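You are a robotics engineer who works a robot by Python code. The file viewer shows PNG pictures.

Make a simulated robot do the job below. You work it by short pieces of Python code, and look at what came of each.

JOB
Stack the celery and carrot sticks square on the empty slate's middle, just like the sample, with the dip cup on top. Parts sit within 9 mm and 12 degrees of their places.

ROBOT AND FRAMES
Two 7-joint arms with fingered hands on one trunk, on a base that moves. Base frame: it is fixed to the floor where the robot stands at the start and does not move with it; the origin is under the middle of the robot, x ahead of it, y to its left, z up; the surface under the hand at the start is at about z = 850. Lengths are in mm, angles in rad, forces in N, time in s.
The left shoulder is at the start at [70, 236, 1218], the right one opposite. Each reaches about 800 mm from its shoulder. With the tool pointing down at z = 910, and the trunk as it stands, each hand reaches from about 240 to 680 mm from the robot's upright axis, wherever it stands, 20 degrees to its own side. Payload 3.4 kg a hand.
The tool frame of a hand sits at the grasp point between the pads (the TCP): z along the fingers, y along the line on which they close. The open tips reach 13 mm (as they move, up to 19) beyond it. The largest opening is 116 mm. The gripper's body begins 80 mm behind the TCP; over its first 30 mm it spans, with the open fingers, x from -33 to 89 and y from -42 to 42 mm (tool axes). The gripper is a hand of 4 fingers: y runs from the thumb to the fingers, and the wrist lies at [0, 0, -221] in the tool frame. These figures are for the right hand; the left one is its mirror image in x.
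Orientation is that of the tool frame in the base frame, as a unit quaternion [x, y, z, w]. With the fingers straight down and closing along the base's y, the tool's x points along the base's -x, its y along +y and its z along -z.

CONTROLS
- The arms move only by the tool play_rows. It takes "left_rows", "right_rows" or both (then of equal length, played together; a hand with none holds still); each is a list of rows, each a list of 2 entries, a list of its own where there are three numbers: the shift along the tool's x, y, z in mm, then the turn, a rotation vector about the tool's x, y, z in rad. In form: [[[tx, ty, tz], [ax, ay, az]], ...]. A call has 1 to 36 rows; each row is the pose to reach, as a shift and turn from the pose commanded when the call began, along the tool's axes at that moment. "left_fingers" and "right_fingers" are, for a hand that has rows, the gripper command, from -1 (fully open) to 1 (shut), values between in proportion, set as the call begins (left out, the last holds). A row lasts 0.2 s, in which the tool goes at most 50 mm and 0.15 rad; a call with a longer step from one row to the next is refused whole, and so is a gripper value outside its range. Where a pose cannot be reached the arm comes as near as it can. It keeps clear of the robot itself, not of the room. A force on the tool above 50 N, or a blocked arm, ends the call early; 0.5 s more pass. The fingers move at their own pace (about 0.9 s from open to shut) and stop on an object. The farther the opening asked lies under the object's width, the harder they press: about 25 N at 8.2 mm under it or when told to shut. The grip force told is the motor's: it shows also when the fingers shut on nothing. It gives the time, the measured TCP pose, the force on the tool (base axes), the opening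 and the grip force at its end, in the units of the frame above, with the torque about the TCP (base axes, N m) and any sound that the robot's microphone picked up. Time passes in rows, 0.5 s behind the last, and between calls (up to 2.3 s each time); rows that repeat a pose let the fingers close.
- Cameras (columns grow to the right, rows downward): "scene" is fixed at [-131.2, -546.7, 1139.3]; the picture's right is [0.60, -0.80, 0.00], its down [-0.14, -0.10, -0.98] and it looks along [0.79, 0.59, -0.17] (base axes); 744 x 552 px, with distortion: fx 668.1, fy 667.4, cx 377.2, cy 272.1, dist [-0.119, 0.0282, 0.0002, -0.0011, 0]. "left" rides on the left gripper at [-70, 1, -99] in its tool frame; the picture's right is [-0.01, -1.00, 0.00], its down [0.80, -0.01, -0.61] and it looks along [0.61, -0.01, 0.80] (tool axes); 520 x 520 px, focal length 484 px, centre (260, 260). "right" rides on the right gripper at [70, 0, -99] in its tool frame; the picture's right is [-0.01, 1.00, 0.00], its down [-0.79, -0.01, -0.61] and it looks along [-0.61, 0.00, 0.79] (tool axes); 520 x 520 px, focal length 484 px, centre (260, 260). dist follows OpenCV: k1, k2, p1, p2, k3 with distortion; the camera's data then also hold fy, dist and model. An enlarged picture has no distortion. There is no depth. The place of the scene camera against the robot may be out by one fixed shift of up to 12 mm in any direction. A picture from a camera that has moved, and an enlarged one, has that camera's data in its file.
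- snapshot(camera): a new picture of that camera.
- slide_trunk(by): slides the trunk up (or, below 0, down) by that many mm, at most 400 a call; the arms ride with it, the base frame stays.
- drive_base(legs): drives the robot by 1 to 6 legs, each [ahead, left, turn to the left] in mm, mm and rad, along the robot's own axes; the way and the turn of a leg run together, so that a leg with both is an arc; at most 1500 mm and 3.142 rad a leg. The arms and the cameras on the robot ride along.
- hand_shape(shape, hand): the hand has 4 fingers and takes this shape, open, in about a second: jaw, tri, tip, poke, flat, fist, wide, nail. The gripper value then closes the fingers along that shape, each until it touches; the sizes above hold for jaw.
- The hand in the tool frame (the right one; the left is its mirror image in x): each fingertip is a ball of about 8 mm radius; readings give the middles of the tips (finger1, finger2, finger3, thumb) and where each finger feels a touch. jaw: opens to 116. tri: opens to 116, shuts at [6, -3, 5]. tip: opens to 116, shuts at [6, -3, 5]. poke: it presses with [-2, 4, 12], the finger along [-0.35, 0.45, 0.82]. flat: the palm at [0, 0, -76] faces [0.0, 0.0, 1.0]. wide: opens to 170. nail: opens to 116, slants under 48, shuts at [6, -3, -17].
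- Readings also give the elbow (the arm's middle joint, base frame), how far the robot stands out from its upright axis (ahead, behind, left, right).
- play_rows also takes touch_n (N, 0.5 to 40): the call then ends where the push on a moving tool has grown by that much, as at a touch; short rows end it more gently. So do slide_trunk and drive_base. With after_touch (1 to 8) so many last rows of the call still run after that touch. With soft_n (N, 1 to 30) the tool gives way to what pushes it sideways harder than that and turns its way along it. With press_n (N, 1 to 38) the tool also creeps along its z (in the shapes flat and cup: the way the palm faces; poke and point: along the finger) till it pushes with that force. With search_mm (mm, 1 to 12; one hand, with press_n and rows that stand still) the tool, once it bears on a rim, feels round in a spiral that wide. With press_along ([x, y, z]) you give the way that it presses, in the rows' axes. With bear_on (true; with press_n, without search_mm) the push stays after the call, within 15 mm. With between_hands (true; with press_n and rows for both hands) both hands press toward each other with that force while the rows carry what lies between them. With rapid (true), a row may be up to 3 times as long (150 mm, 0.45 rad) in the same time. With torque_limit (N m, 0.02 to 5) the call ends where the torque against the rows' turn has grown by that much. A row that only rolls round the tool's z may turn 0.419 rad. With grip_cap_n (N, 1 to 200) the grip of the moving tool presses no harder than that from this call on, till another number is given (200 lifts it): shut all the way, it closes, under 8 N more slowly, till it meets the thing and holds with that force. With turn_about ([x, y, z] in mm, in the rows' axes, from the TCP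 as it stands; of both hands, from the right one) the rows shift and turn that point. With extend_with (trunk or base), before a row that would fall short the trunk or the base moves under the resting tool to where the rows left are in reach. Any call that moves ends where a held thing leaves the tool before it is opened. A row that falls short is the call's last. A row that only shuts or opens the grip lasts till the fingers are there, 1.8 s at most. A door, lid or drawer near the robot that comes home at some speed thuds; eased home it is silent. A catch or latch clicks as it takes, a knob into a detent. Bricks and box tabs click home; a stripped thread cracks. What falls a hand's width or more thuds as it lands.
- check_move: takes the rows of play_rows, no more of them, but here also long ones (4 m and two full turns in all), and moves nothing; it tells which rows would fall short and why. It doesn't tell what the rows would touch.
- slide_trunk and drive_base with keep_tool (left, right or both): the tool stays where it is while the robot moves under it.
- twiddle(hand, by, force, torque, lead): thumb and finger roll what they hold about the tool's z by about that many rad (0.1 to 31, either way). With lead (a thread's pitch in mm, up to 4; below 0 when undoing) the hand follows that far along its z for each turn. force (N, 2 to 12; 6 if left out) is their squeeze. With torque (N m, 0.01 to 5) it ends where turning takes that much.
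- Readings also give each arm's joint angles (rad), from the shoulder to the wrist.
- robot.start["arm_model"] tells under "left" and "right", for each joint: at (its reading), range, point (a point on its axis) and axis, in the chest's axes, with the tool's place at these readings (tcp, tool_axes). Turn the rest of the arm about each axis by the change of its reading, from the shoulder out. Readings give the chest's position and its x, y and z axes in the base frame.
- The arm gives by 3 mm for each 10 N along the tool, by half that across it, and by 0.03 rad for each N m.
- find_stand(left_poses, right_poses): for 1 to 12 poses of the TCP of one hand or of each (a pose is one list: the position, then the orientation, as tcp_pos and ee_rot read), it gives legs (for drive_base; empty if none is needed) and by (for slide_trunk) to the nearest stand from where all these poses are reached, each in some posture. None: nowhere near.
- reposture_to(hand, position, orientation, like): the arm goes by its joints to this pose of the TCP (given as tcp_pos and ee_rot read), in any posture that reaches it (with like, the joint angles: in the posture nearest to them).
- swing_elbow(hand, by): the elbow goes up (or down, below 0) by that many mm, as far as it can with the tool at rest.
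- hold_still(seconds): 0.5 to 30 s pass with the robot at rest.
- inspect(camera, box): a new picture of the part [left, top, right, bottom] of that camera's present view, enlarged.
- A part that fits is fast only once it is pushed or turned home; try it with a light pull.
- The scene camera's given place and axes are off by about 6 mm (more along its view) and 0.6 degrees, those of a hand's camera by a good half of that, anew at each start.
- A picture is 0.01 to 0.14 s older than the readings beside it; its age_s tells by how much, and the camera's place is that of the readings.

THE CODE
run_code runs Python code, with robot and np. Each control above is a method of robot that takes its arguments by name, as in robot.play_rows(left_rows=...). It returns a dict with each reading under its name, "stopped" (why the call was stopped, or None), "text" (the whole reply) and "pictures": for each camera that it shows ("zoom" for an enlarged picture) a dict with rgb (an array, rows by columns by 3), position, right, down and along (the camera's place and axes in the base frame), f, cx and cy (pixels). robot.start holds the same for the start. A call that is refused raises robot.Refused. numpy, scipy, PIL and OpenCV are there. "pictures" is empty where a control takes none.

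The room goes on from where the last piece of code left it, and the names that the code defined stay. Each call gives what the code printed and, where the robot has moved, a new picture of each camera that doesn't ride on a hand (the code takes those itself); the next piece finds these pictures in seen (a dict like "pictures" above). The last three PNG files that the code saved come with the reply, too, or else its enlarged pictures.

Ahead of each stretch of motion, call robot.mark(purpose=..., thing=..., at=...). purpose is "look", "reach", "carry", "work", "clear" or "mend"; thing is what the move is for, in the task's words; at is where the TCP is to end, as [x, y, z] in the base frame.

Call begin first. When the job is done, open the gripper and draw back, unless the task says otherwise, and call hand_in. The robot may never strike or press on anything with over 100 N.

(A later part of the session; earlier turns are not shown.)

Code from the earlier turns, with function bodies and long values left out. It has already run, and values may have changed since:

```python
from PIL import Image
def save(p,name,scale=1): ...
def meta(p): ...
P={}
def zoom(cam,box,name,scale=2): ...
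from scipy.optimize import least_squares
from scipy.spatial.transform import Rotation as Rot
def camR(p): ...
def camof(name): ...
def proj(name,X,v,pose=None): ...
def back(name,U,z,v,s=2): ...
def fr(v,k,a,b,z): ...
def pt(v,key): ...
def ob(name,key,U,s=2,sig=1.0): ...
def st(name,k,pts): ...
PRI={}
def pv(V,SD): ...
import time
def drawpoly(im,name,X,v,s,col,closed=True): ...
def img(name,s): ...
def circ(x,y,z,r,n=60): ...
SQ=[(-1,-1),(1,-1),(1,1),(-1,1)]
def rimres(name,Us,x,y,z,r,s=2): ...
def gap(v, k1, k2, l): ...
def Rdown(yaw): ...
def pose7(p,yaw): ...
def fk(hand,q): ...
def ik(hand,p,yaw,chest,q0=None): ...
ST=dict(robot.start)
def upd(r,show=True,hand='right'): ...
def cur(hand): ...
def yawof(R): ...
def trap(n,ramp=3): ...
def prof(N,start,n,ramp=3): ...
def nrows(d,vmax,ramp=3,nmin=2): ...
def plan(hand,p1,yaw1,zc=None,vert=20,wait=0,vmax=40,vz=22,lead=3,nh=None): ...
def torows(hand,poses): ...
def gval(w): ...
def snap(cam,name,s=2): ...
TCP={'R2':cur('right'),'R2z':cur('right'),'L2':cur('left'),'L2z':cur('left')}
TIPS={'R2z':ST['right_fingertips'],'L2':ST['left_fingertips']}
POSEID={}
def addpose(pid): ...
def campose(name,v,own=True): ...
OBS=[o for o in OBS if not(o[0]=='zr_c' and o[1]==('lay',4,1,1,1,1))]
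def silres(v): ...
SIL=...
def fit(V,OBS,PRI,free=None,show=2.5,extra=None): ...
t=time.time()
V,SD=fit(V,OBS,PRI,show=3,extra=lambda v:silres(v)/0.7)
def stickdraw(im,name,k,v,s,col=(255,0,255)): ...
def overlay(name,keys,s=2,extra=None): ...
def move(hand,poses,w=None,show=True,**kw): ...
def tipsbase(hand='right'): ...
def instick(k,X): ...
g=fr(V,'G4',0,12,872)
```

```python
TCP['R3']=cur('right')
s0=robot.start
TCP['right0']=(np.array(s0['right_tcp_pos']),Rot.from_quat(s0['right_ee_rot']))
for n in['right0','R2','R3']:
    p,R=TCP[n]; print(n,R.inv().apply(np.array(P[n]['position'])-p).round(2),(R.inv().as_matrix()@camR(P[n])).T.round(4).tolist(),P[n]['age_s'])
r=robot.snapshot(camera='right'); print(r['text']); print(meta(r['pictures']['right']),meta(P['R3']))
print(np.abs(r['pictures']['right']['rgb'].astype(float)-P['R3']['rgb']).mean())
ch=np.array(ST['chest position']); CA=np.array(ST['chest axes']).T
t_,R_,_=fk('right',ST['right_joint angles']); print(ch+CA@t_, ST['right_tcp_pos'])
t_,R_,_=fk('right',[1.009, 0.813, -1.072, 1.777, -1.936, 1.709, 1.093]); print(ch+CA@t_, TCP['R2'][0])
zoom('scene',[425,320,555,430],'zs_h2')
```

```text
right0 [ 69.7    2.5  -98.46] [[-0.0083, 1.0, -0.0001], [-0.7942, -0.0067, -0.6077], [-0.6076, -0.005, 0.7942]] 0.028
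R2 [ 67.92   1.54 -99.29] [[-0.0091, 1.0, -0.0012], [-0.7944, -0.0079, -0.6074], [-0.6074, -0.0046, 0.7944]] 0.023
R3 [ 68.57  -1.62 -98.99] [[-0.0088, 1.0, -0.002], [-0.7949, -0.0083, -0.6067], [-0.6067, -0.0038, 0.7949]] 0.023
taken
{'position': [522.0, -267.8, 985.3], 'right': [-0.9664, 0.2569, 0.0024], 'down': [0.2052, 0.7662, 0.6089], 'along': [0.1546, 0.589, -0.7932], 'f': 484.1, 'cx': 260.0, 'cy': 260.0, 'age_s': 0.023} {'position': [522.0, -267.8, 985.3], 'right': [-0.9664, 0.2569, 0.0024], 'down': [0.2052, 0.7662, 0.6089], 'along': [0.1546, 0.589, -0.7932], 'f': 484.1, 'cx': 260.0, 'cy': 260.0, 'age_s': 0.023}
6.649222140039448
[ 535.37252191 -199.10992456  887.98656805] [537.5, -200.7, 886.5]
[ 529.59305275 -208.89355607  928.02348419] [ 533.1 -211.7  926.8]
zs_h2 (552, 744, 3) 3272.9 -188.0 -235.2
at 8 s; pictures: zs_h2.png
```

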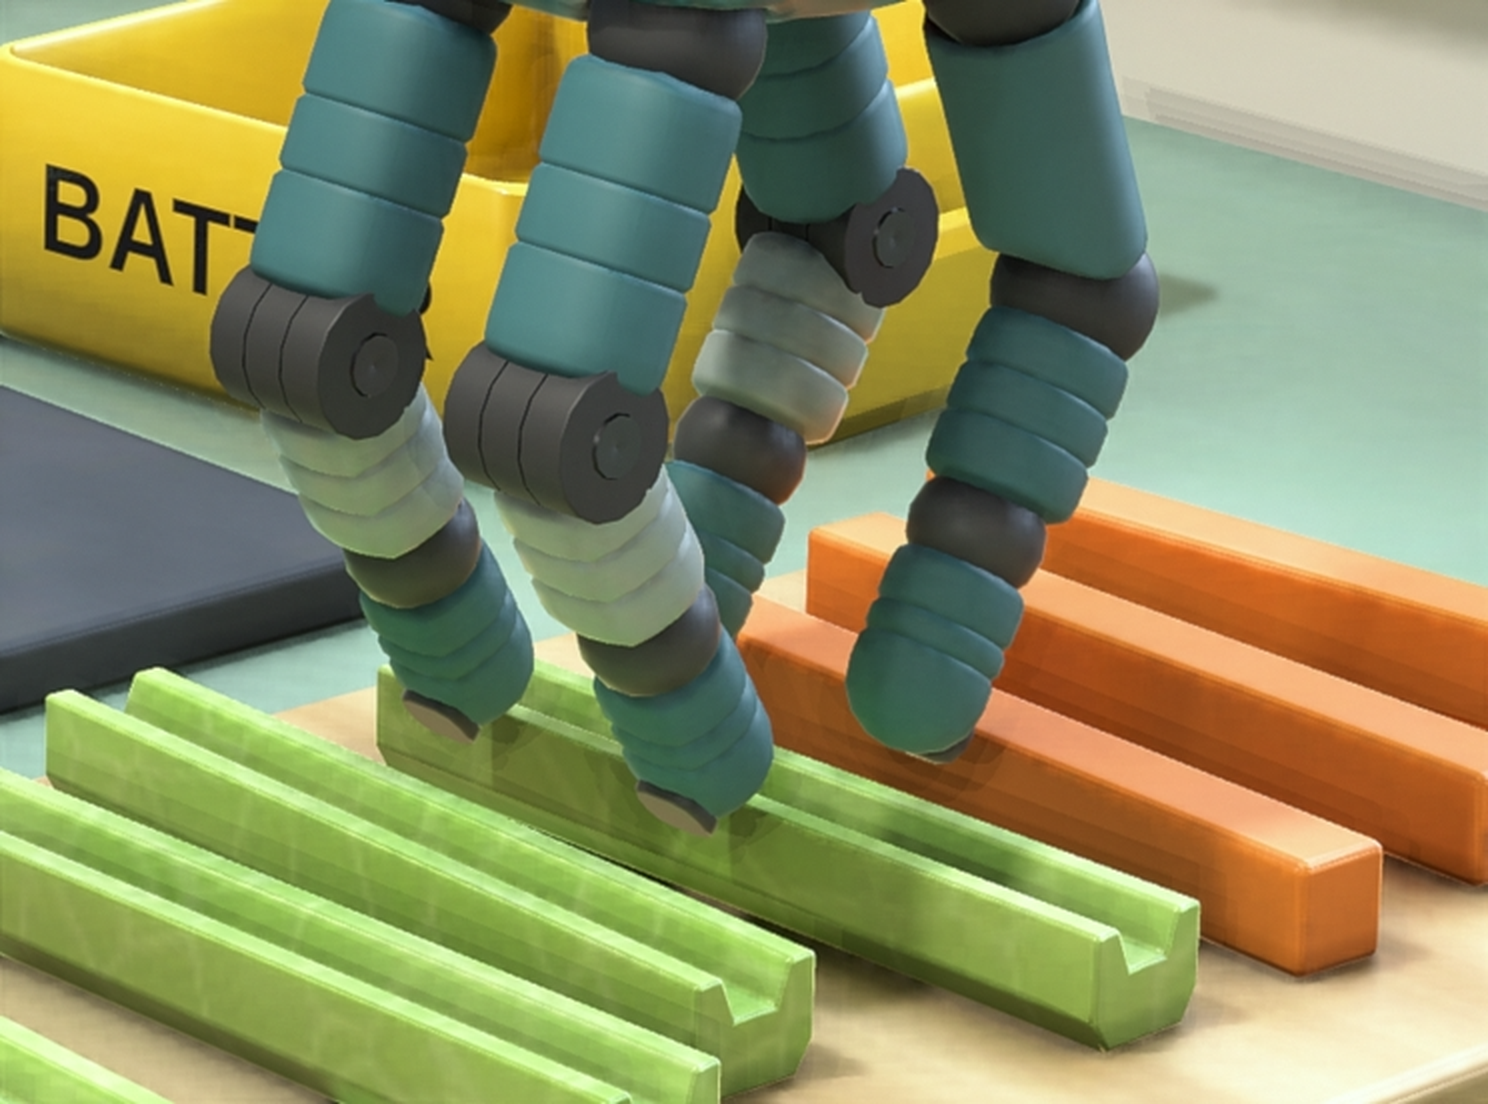

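```python
TCP['left0']=(np.array(s0['left_tcp_pos']),Rot.from_quat(s0['left_ee_rot']))
def mount(names):
    return Rot.from_matrix([TCP[n][1].inv().as_matrix()@camR(P[n]) for n in names]).mean().as_matrix()
MR={'R':mount(['right0','R2','R3']),'L':mount(['left0','L2'])}; MP={'R':np.array([70,0,-99.]),'L':np.array([-70,1,-99.])}
RD={'pR0':TCP['right0'][0],'pL0':TCP['left0'][0],'pR1':np.array([398.5,-328.7,1114.5]),'pL1':np.array([599.2,65.6,1079.4]),'pR2':TCP['R2'][0],'pL2':TCP['L2'][0],'pR3':TCP['R3'][0]}
POSEID['R3']='pR3'
def addpose(pid):
    for i in range(3):
        V.setdefault(pid+'t%d'%i,0.); V.setdefault(pid+'r%d'%i,0.); PRI[pid+'t%d'%i]=(0,1.0 if i<2 else 0.7); PRI[pid+'r%d'%i]=(0,0.002)
for pid in RD: addpose(pid)
def toolpose(name,v):
    pid=POSEID[name]; c=camof(name)
    R=Rot.from_rotvec([v.get(pid+'r%d'%i,0) for i in range(3)]).as_matrix()@camR(P[name])@MR[c].T
    return RD[pid]+[v.get(pid+'t%d'%i,0) for i in range(3)],R
def camintool(c,v):
    d=np.array([v[c+'t%d'%i] for i in range(3)]); w=np.array([v[c+'r%d'%i] for i in range(3)])
    return MP[c]+MR[c]@d, MR[c]@Rot.from_rotvec(w).as_matrix()
def campose(name,v):
    p=P[name]; c=camof(name)
    if c=='S':
        R=camR(p); d=np.array([v[c+'t%d'%i] for i in range(3)]); w=np.array([v[c+'r%d'%i] for i in range(3)])
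        return np.array(p['position'])+R@d, R@Rot.from_rotvec(w).as_matrix()
    t,R=toolpose(name,v); o,Rc=camintool(c,v); return t+R@o,R@Rc
def silres(v):
    out=[]
    for n,i,U in SIL:
        p=P[n]; o,R=camintool(camof(n),v); d=R@np.array([(U[0]/2-p['cx'])/p['f'],(U[1]/2-p['cy'])/p['f'],1]); d/=np.linalg.norm(d)
        out.append(np.linalg.norm(np.cross(np.array(TIPS[n][i])-o,d))-8)
    return np.array(out)
TIPS['R3']=ST['right_fingertips']
SIL+= [('R3',3,(451,328)),('R3',3,(385,259)),('R3',0,(633,330)),('R3',0,(705,260)),('R3',2,(462,580)),('R3',2,(408,523)),('R3',1,(615,578)),('R3',1,(670,523))]
st('R3','G4',{(1,1,1):(479,654),(-1,1,1):(591,654)}); st('R3','G3',{(1,1,1):(711,719)}); st('R3','G2',{(1,1,1):(961,661)})
for c in 'RL':
    for i in range(3): PRI[c+'t%d'%i]=(0,2.5)
V,SD=fit(V,OBS,PRI,show=3,extra=lambda v:silres(v)/0.6); pv(V,SD); print(silres(V).round(1))
overlay('R3',['G2','G3','G4','C2','C3'])
for n in ['right0','R1','R2','R3','left0','L1','L2']:
    t,R=toolpose(n,V); c=camof(n); print(n,'est',t.round(1),'reading',RD[POSEID[n]],'from cam',(np.array(P[n]['position'])-R@MP[c]).round(1))
```

```text
rms 0.9112838257641109
zr_c ('lay', 4, 1, -1, 1, 0) [ 0.2 -3.1]
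zs_b ('lay', 4, -1, -1, -1, 0) [0.2 3.3]
zs_b ('lay', 2, -1, 1, -1, 0) [-1.8  4.3]
zs_b ('lay', 1, -1, -1, -1, 1) [-1.2 -2.9]
zs_c ('G1', 1, 1, 1) [-0.4 -3.4]
z0 851.4±0.8; ts 8.9±0.2; tb 6.8±0.2; Sa 159.3±0.4; Sb 158.8±0.4; Ba 308.1±0.7; Bb 159.0±0.4; wc 13.0±0.1; hc 13.7±0.1; Lc 109.2±0.2; wg 17.6±0.1; hg 14.2±0.1; Lg 109.7±0.2; d1 40.0±0.1; d2 40.0±0.1; d3 28.0±0.1; d4 16.0±0.1; pinh2 1.2±0.2; pinh3 1.1±0.2; pinh4 1.2±0.2; St0 3.9±1.5; Sr0 0.006±0.001; St1 -4.4±0.8; Sr1 -0.006±0.002; St2 8.8±1.5; Sr2 -0.006±0.001; Rt0 -2.0±0.3; Rr0 0.000±0.002; Rt1 -0.491±0.306; Rr1 -0.000±0.002; Rt2 3.6±0.9; Rr2 -0.003±0.002; Lt0 0.379±0.532; Lr0 -0.006±0.002; Lt1 1.4±0.6; Lr1 -0.004±0.002; Lt2 -6.1±0.7; Lr2 -0.002±0.002; slatex 562.5±0.6; slatey -21.0±0.6; slateh -0.269±0.002; smpx 440.0±0.9; smpy -465.0±0.8; smph -0.432±0.003; stkx 440.2±0.8; stky -465.2±0.8; stkh -0.436±0.002; boardx 517.3±0.6; boardy -207.8±0.6; boardh -0.279±0.002; C1x 380.7±0.6; C1y -188.6±0.6; C1h -0.237±0.003; G1x 412.0±0.6; G1y -186.5±0.6; G1h -0.295±0.003; G2x 462.6±0.6; G2y -192.1±0.5; G2h -0.231±0.003; G3x 499.4±0.6; G3y -186.7±0.5; G3h -0.301±0.003; G4x 535.7±0.6; G4y -213.0±0.6; G4h -0.246±0.003; C2x 572.6±0.6; C2y -223.3±0.6; C2h -0.330±0.003; C3x 610.8±0.7; C3y -228.2±0.6; C3h -0.313±0.003; C4x 652.0±0.8; C4y -229.5±0.7; C4h -0.180±0.004; pR2t0 -0.521±0.549; pR2r0 -0.000±0.002; pR2t1 1.0±0.6; pR2r1 0.000±0.002; pR2t2 -0.177±0.497; pR2r2 0.001±0.002; pR1t0 -0.546±0.675; pR1r0 -0.001±0.002; pR1t1 -0.758±0.742; pR1r1 0.000±0.002; pR1t2 0.119±0.534; pR1r2 -0.000±0.001; pR0t0 -0.122±0.637; pR0r0 0.001±0.002; pR0t1 -0.102±0.647; pR0r1 -0.000±0.002; pR0t2 -0.544±0.484; pR0r2 -0.000±0.001; pL1t0 -0.487±0.792; pL1r0 -0.000±0.002; pL1t1 0.053±0.733; pL1r1 0.001±0.002; pL1t2 0.342±0.677; pL1r2 -0.000±0.002; pL2t0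 0.372±0.745; pL2r0 -0.001±0.002; pL2t1 -0.316±0.807; pL2r1 0.001±0.002; pL2t2 0.740±0.695; pL2r2 -0.001±0.002; pL0t0 0.395±0.719; pL0r0 0.000±0.002; pL0t1 0.046±0.683; pL0r1 -0.001±0.002; pL0t2 -0.045±0.628; pL0r2 0.000±0.002; pR3t0 0.741±0.555; pR3r0 -0.000±0.002; pR3t1 0.099±0.685; pR3r1 -0.000±0.002; pR3t2 -0.456±0.568; pR3r2 -0.000±0.002
[ 0.1 -0.4  0.1  0.2 -0.6  0.  -0.   0.7  0.6  0.9 -0.1  0.8  0.2  0.1
 -0.6 -0.3 -0.6 -0.3  0.1 -0.1 -0.3 -0.7 -0.4  0.5 -0.8  0.1]
right0 est [ 342.4 -329.  1114.6] reading [ 342.5 -328.9 1115.1] from cam [ 342.9 -326.4 1114.6]
R1 est [ 398.  -329.5 1114.6] reading [ 398.5 -328.7 1114.5] from cam [ 399.1 -326.1 1116.5]
R2 est [ 532.6 -210.7  926.6] reading [ 533.1 -211.7  926.8] from cam [ 532.1 -209.3  927.1]
R3 est [ 538.2 -200.6  886. ] reading [ 537.5 -200.7  886.5] from cam [ 539.4 -199.8  886.4]
left0 est [ 543.4   65.8 1079.3] reading [ 543.    65.8 1079.3] from cam [ 542.5   64.8 1079.6]
L1 est [ 598.7   65.7 1079.7] reading [ 599.2   65.6 1079.4] from cam [ 598.1   64.3 1079.3]
L2 est [ 576.4  204.6 1001.7] reading [ 576.   204.9 1001. ] from cam [ 575.4  204.6 1000.9]
at 8 s; pictures: R3.png
```

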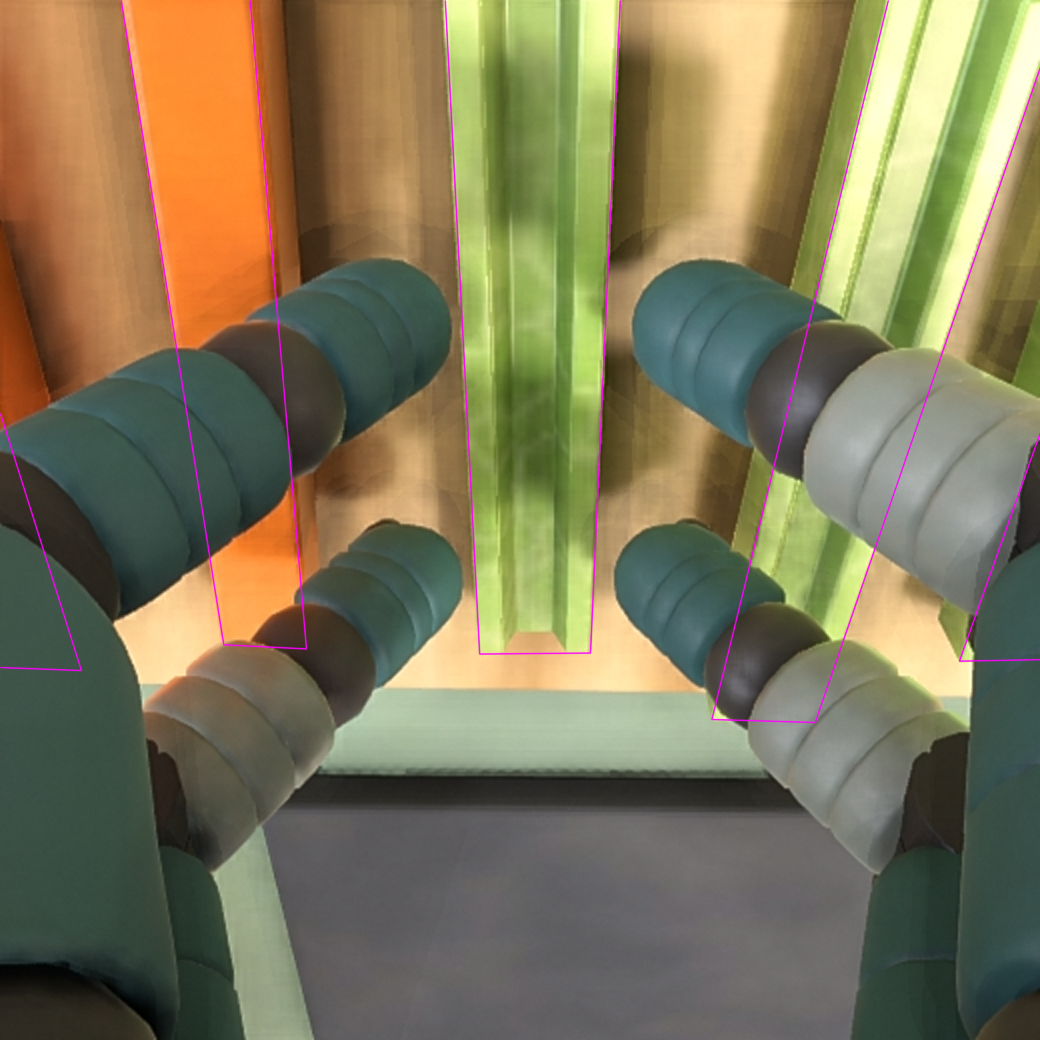

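```python
def rel(hand,steps,dyaw=0):
    p0,R0=cur(hand); n=len(steps); return [(p0+np.array(s,float),Rot.from_euler('z',dyaw*min(1,(i+1)/2))*R0) for i,s in enumerate(steps)]
def wdir(h): return np.array([np.cos(h),np.sin(h),0])
def ldir(h): return np.array([-np.sin(h),np.cos(h),0])
Z=np.array([0,0,1.])
d=0.5*wdir(V['G4h'])
robot.mark(purpose='reach',thing='celery stick',at=[538.5,-200.8,872])
r=move('right',rel('right',[d-Z*z for z in(3,7,10.5,12.8,14)]),touch_n=5)
if r['stopped'] is None:
    r=move('right',rel('right',[[0,0,0]]),w=0,grip_cap_n=10)
snap('right','R4'); zoom('scene',[425,330,555,440],'zs_h3')
```

```text
right t 9.2 stopped None pos [ 537.9 -200.   873.4] yaw/tilt [ 1.32  -0.     0.003] F [0.8, 0.7, -0.5] w 20.8 gf 0.1 
 tips [[19.2, 18.1, 4.1], [-19.2, 17.6, 4.5], [-19.1, -18.1, 4.0], [18.7, -18.3, 4.5]] q [0.944, 0.756, -1.127, 1.677, -2.011, 1.599, 1.066]
right joints allow a turn about the tool's z of: [2.269, -4.014] | robot x, y, heading: [59.1, 0.7, 0.007] | chest position: [58.3, 0.8, 1215.5]
right t 10.2 stopped None pos [ 537.8 -199.9  873.2] yaw/tilt [ 1.32e+00 -1.00e-03  6.00e-03] F [0.4, -1.0, 0.0] w 14.5 gf 10.0 
 tips [[19.3, 15.9, 4.5], [-19.1, 14.0, 4.1], [-19.1, -14.0, 3.9], [19.0, -12.1, 4.2]] q [0.944, 0.756, -1.127, 1.679, -2.011, 1.597, 1.066]
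left_mean force: [-0.12, -0.07, -0.3] | right_mean force: [-0.35, -0.01, 0.46] | right_touch: [[19.0, 10.4, 3.8], [-18.6, 9.2, 3.5], [-18.2, -7.8, 4.0], [18.6, -7.5, 3.6]] | right joints allow a turn about the tool's z of: [2.269, -4.014] | robot x, y, heading: [59.1, 0.7, 0.007] | chest position: [58.4, 0.8, 1215.5]
zs_h3 (552, 744, 3) 3267.8 -187.5 -284.2
at 10 s; pictures: scene, R4.png, zs_h3.png
```

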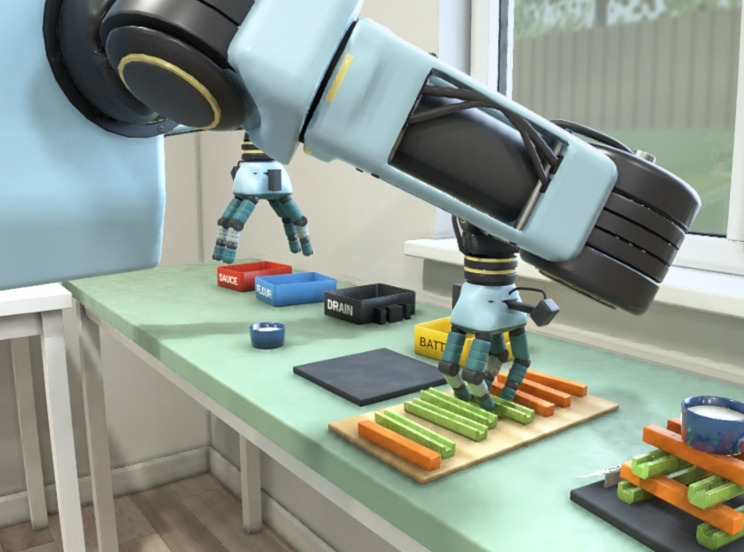

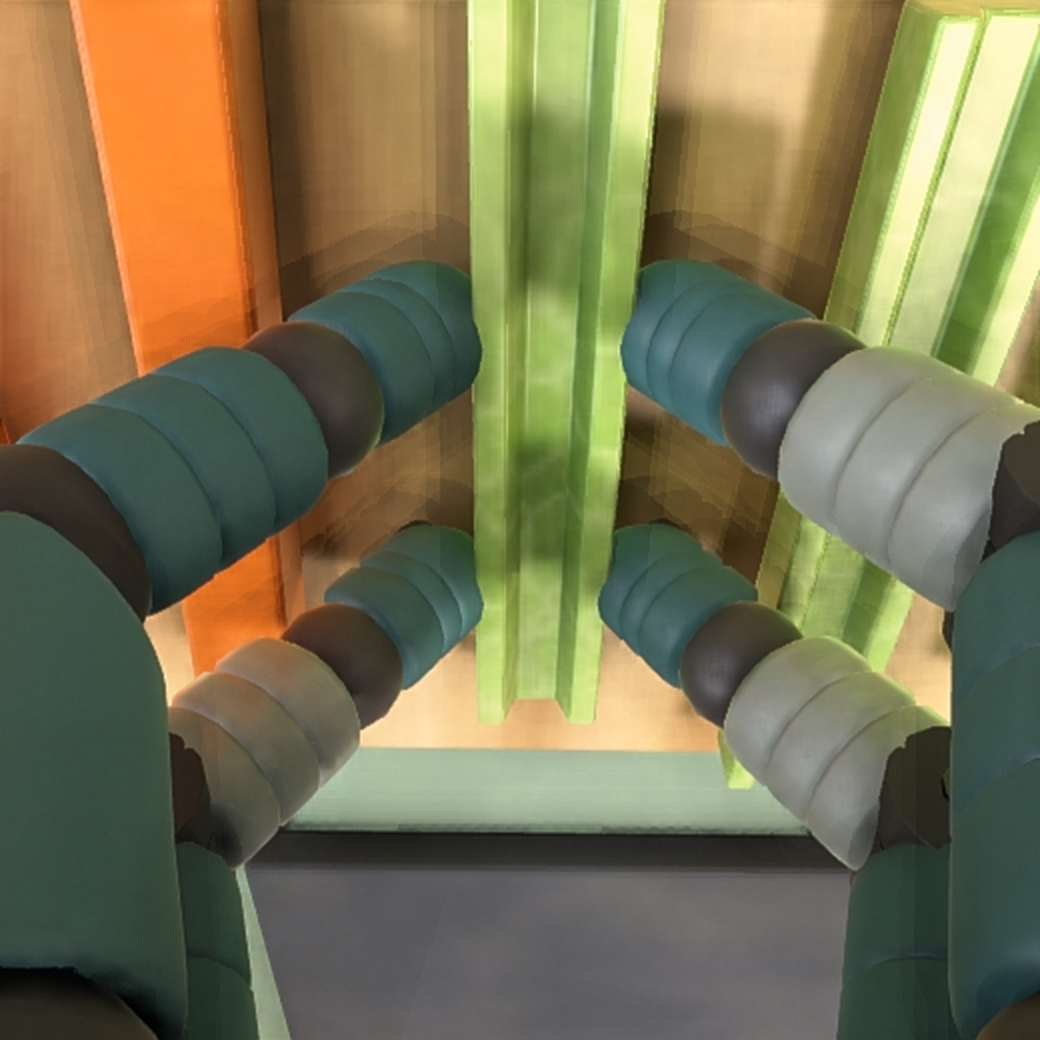

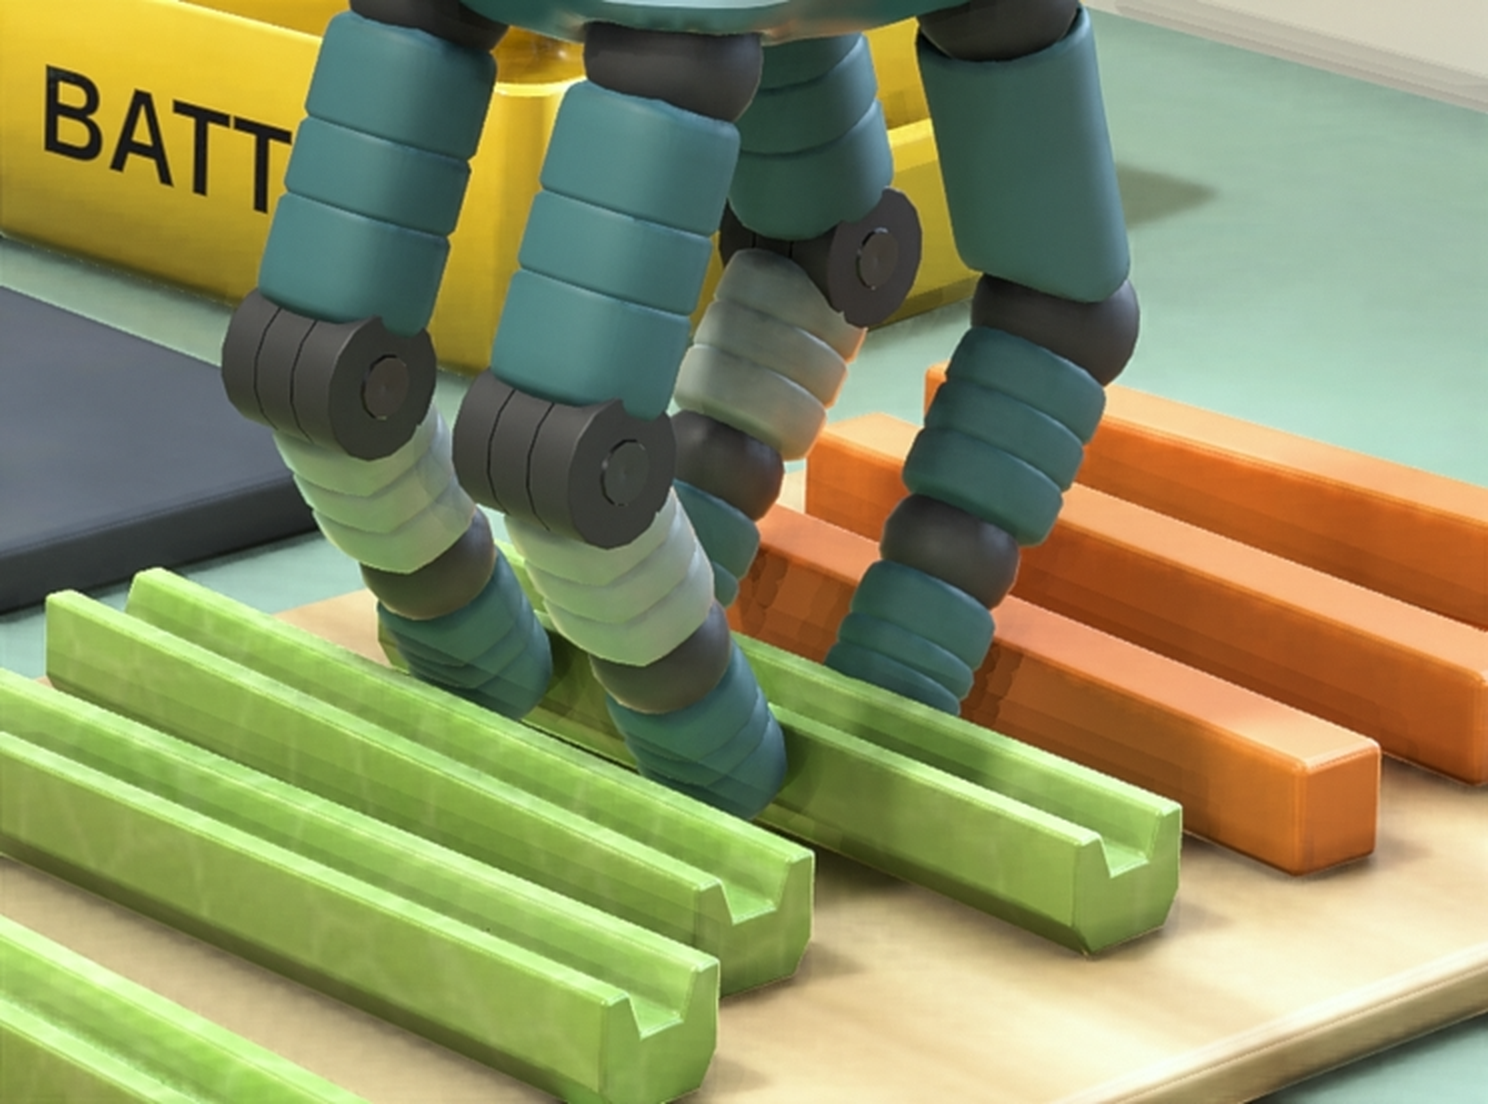

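```python
def intool(name,U,z,s=2):
    p=P[name]; o,R=camintool(camof(name),V); d=R@np.array([(U[0]/s-p['cx'])/p['f'],(U[1]/s-p['cy'])/p['f'],1]); return o+d*(z-o[2])/d[2]
def held(name,L0,R0,L1,R1,z):
    """L0,R0: top outer edges near the camera; L1,R1: far end's top corners. -> centre (x,y) and angle in the tool frame"""
    a,b,c,d=[intool(name,U,z) for U in(L0,R0,L1,R1)]
    m0=(a+b)/2; m1=(c+d)/2; u=(m0-m1)/np.linalg.norm(m0-m1)
    cen=m1+u*54.8; ang=np.arctan2(u[1],u[0]); print('widths',np.linalg.norm(a-b).round(1),np.linalg.norm(c-d).round(1),'centre',cen.round(1),'ang',round(ang,3)); return cen[:2],ang
def target(a,b,yaw,cen,ang,z):
    """tool pose that puts the held stick's centre at slate (a,b) with its axis along the tool x of a hand at 'yaw'"""
    y=yaw+ang   # tool z points down, so a turn by ang in the tool is -ang seen from above
    c=fr(V,'slate',a,b,0); p=c-Rdown(y).apply([cen[0],cen[1],0]); p[2]=z; return p,y
cen,ang=held('R4',(467,0),(665,0),(480,724),(594,724),0.9)
zpick=873.2; hS=V['slateh']
tp,ty=target(0,40,hS+np.pi,cen,ang,zpick+2.1); print(tp,ty)
u=Rdown(ty).apply([np.cos(ang),np.sin(ang),0]); print('stick axis',np.arctan2(u[1],u[0]),hS)
pr=plan('right',tp+Z*12,ty,zc=910,vert=18)
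c=robot.check_move(right_rows=torows('right',pr)); print(len(pr),c['text'])
if 'every row' in c['text']:
    robot.mark(purpose='carry',thing='celery stick',at=tp.tolist())
    move('right',pr); snap('right','R5'); snap('left','L5')
```

```text
widths 17.7 17.1 centre [10.6  1.   0.9] ang 0.023
[563.01515846  21.14929711 875.3       ] 2.8954634960473875
stick axis -0.2686553654559374 -0.2686553654559376
16 every row is in reach
right fingertips at the last pose, as now bent (base frame): [[577.0, 1.0, 882.0], [541.0, 11.0, 882.0], [548.0, 39.0, 882.0], [584.0, 28.0, 882.0]]
right t 14.5 stopped None pos [562.6  20.8 886.1] yaw/tilt [ 2.897  0.004 -0.003] F [-0.1, -0.5, -0.6] w 14.6 gf 10.5 
 tips [[19.3, 15.9, 4.5], [-19.1, 14.0, 4.1], [-19.1, -14.0, 3.9], [18.6, -14.5, 3.8]] q [1.21, 0.075, -1.382, 1.145, -1.962, 1.562, -0.288]
right_touch: [[18.6, 9.6, 4.2], [-17.9, 9.2, 3.9], [-18.7, -8.4, 4.0], [19.4, -8.1, 3.7]] | right joints allow a turn about the tool's z of: [3.665, -2.618] | robot x, y, heading: [59.1, 0.7, 0.007] | chest position: [59.0, 1.3, 1215.0]
at 14 s; pictures: scene, R5.png, L5.png
```

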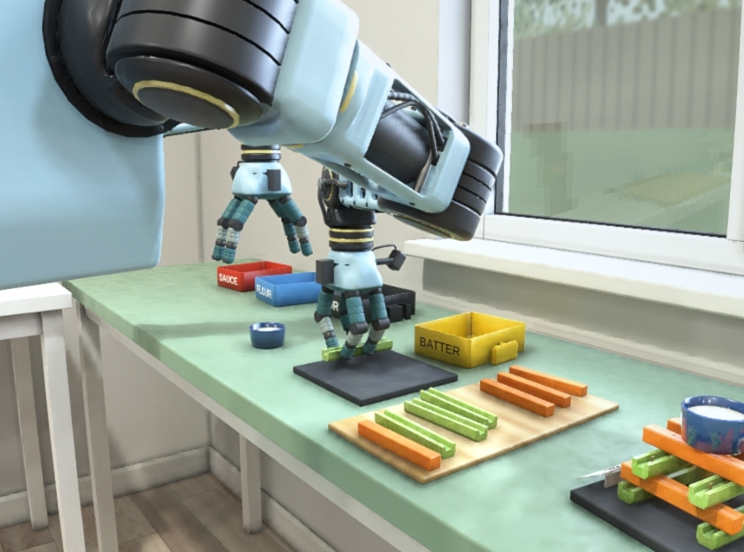

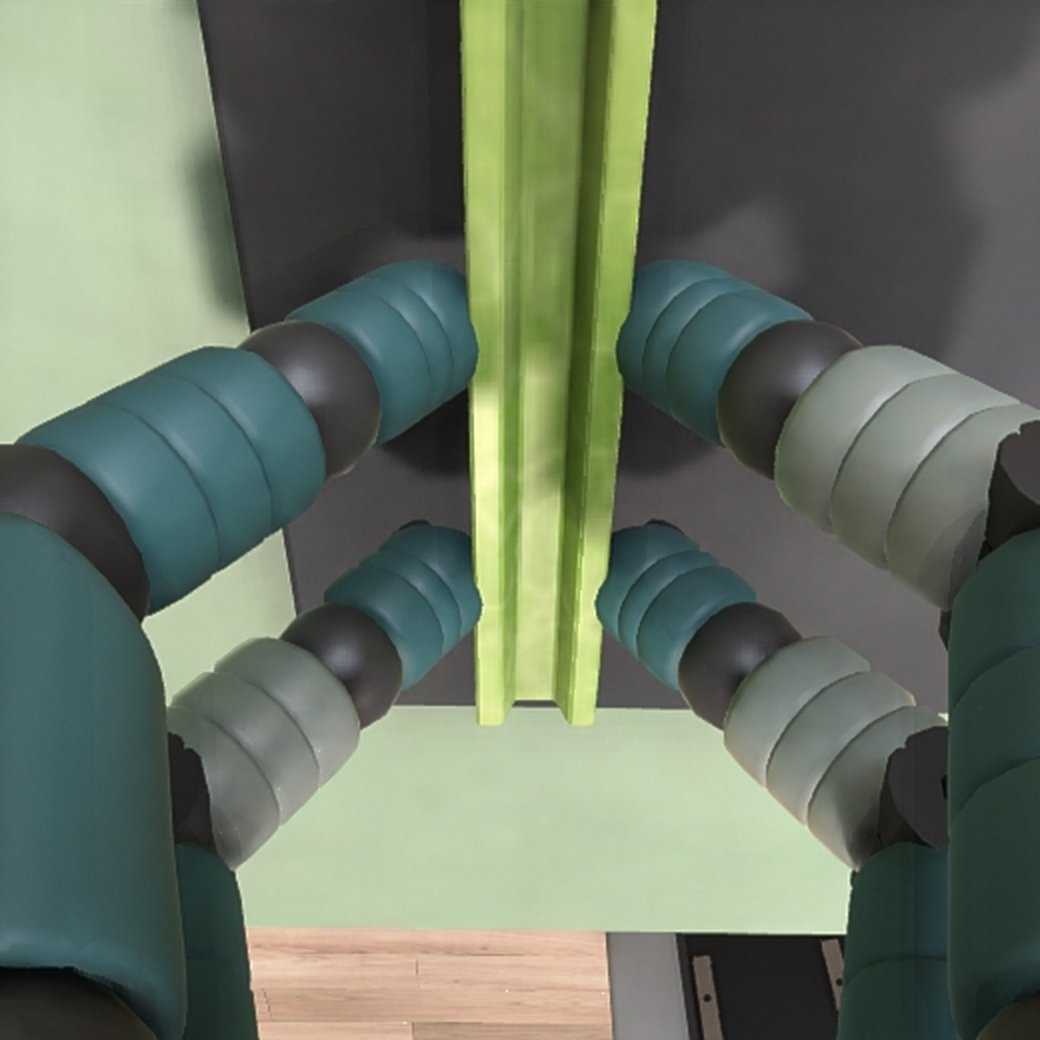

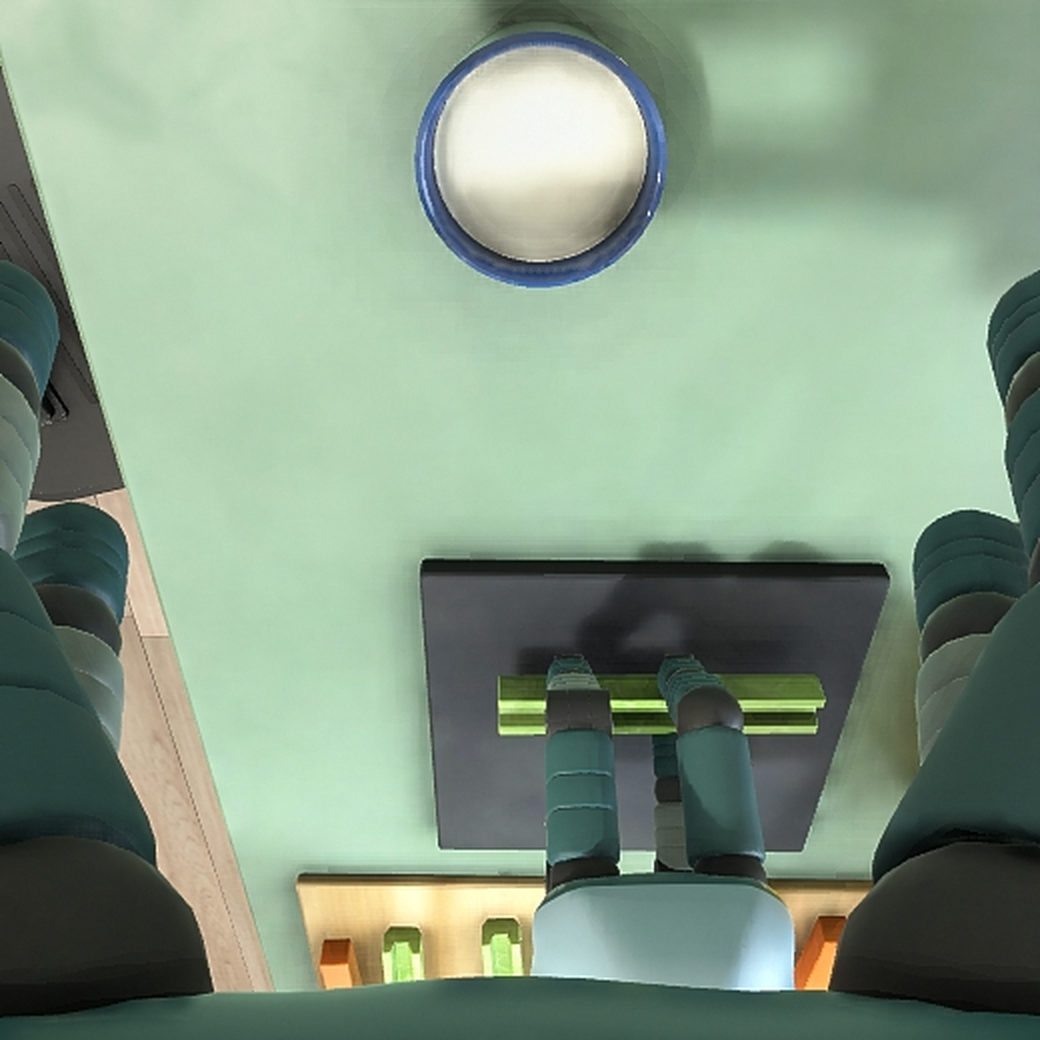

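```python
def reg(name,hand='right'):
    POSEID[name]='p'+name; RD['p'+name]=cur(hand)[0]
def inslate(X):
    return instick('slate',X)
reg('R5'); reg('L5','left')
zs=V['z0']+V['ts']
print('slate edges seen (a,b):',inslate(np.array([back('R5',U,zs,V) for U in[(198,0),(298,610),(380,705),(940,711)]])).tolist())
cen,ang=held('R5',(460,0),(659,0),(479,725),(593,725),0.9)
tp,ty=target(0,40,hS+np.pi,cen,ang,zpick+2.1); print(tp,ty)
print('stick in left view',inslate(np.array([back('L5',U,885.2,V) for U in[(498,735),(816,733),(498,706),(825,706)]])).tolist())
def descend(hand,tp,ty,fr_=(0.25,0.55,0.8,0.93,1.0),**kw):
    p0,R0=cur(hand); rv=(Rdown(ty)*R0.inv()).as_rotvec(); d=np.array(tp)-p0; out=[]
    for i,f in enumerate(fr_):
        a=min(1,(i+1)/2); out.append((p0+np.r_[d[:2]*a,d[2]*f],Rot.from_rotvec(rv*a)*R0))
    return move(hand,out,**kw)
robot.mark(purpose='carry',thing='celery stick',at=tp.tolist())
r=descend('right',tp,ty,touch_n=3)
zoom('scene',[300,310,430,410],'zs_h4')
```

```text
slate edges seen (a,b): [[36.9, 79.7, 860.3], [-56.0, 79.8, 860.3], [-79.8, 67.5, 860.3], [-79.5, -36.9, 860.3]]
widths 17.7 17.1 centre [10.4  0.6  0.9] ang 0.018
[563.1456236   20.75749286 875.3       ] 2.8909755247176894
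stick in left view [[-53.2, 27.7, 885.2], [57.7, 30.1, 885.2], [-53.2, 42.8, 885.2], [57.9, 44.2, 885.2]]
right t 15.8 stopped None pos [563.2  20.5 875.9] yaw/tilt [ 2.897e+00 -0.000e+00  2.000e-03] F [-1.0, 0.6, -0.2] w 14.6 gf 9.7 
 tips [[19.3, 15.9, 4.5], [-19.1, 14.0, 4.1], [-19.1, -14.0, 3.9], [18.6, -14.5, 3.8]] q [1.194, 0.077, -1.393, 1.14, -1.974, 1.538, -0.29]
right_touch: [[18.9, 9.3, 3.6], [-17.7, 9.3, 4.1], [-18.8, -9.0, 4.2], [18.1, -8.3, 3.9]] | right joints allow a turn about the tool's z of: [3.665, -2.618] | robot x, y, heading: [59.1, 0.7, 0.007] | chest position: [59.0, 1.2, 1215.0]
zs_h4 (552, 744, 3) 3650.7 438.9 -207.7
at 16 s; pictures: scene, zs_h4.png
```

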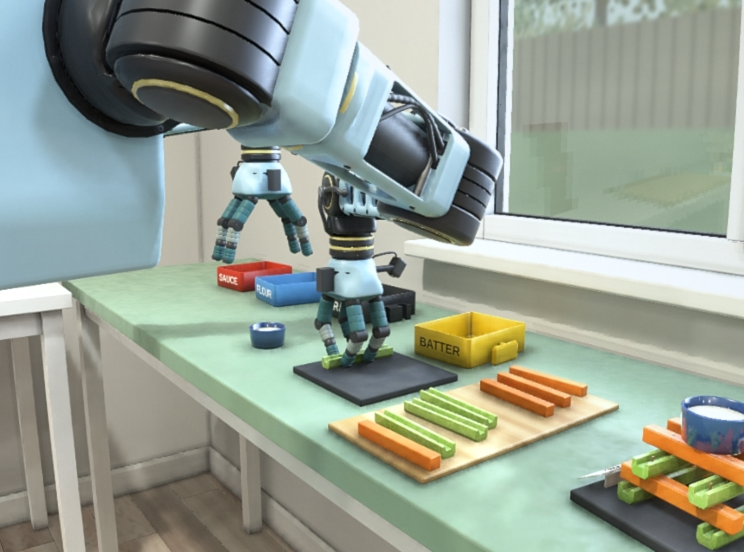

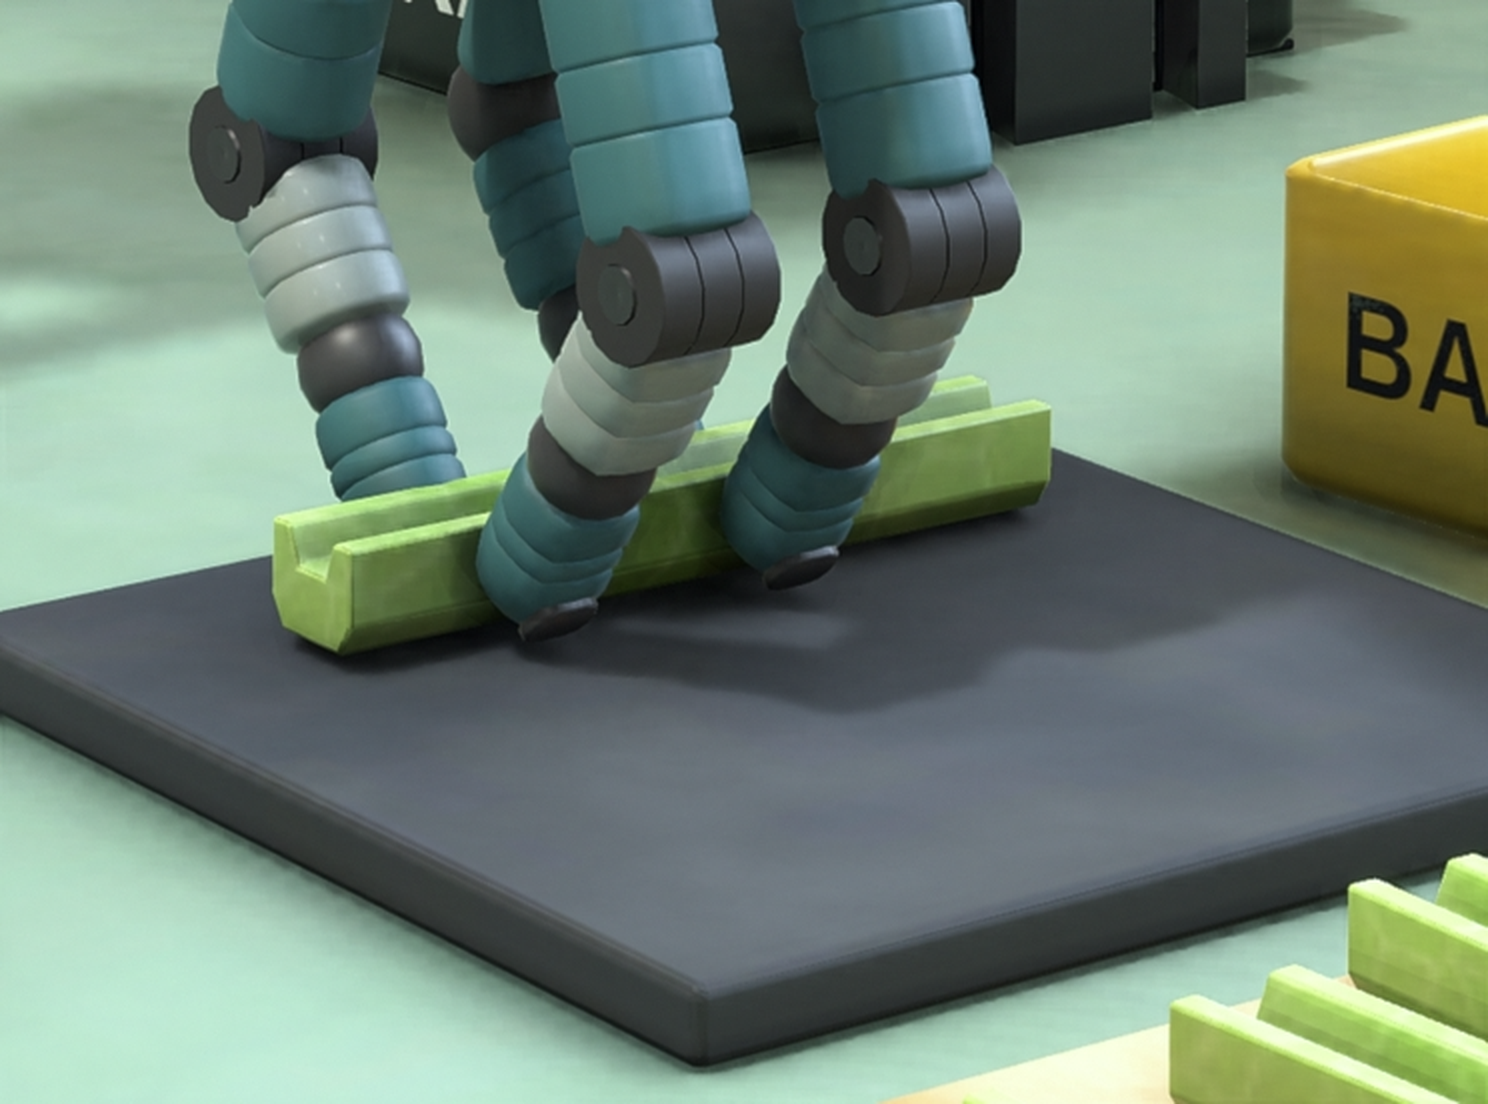

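```python
def ray(name,U,s=2):
    p=P[name]; o,R=campose(name,V); d=R@np.array([(U[0]/s-p['cx'])/p['f'],(U[1]/s-p['cy'])/p['f'],1]); return o,d/np.linalg.norm(d)
def tri(*rs):
    A=sum(np.eye(3)-np.outer(d,d) for o,d in rs); b=sum((np.eye(3)-np.outer(d,d))@o for o,d in rs); X=np.linalg.solve(A,b)
    return X,[round(np.linalg.norm(np.cross(X-o,d)),1) for o,d in rs]
zoom('left',[200,270,460,440],'L6'); reg('L6','left')
im=img('zs_h4',2)
for z,col in[(zs+14.1,(255,0,255))]:
    drawpoly(im,'zs_h4',[fr(V,'slate',a*55,40+b*9,z) for a,b in SQ],V,2,col)
drawpoly(im,'zs_h4',[pt(V,('slate',a,b,1)) for a,b in SQ],V,2,(255,0,0))
Image.fromarray(im).save('ov.png')
```

```text
L6 (520, 520, 3) 968.2 120.0 70.0
at 16 s; pictures: L6.png, ov.png
```

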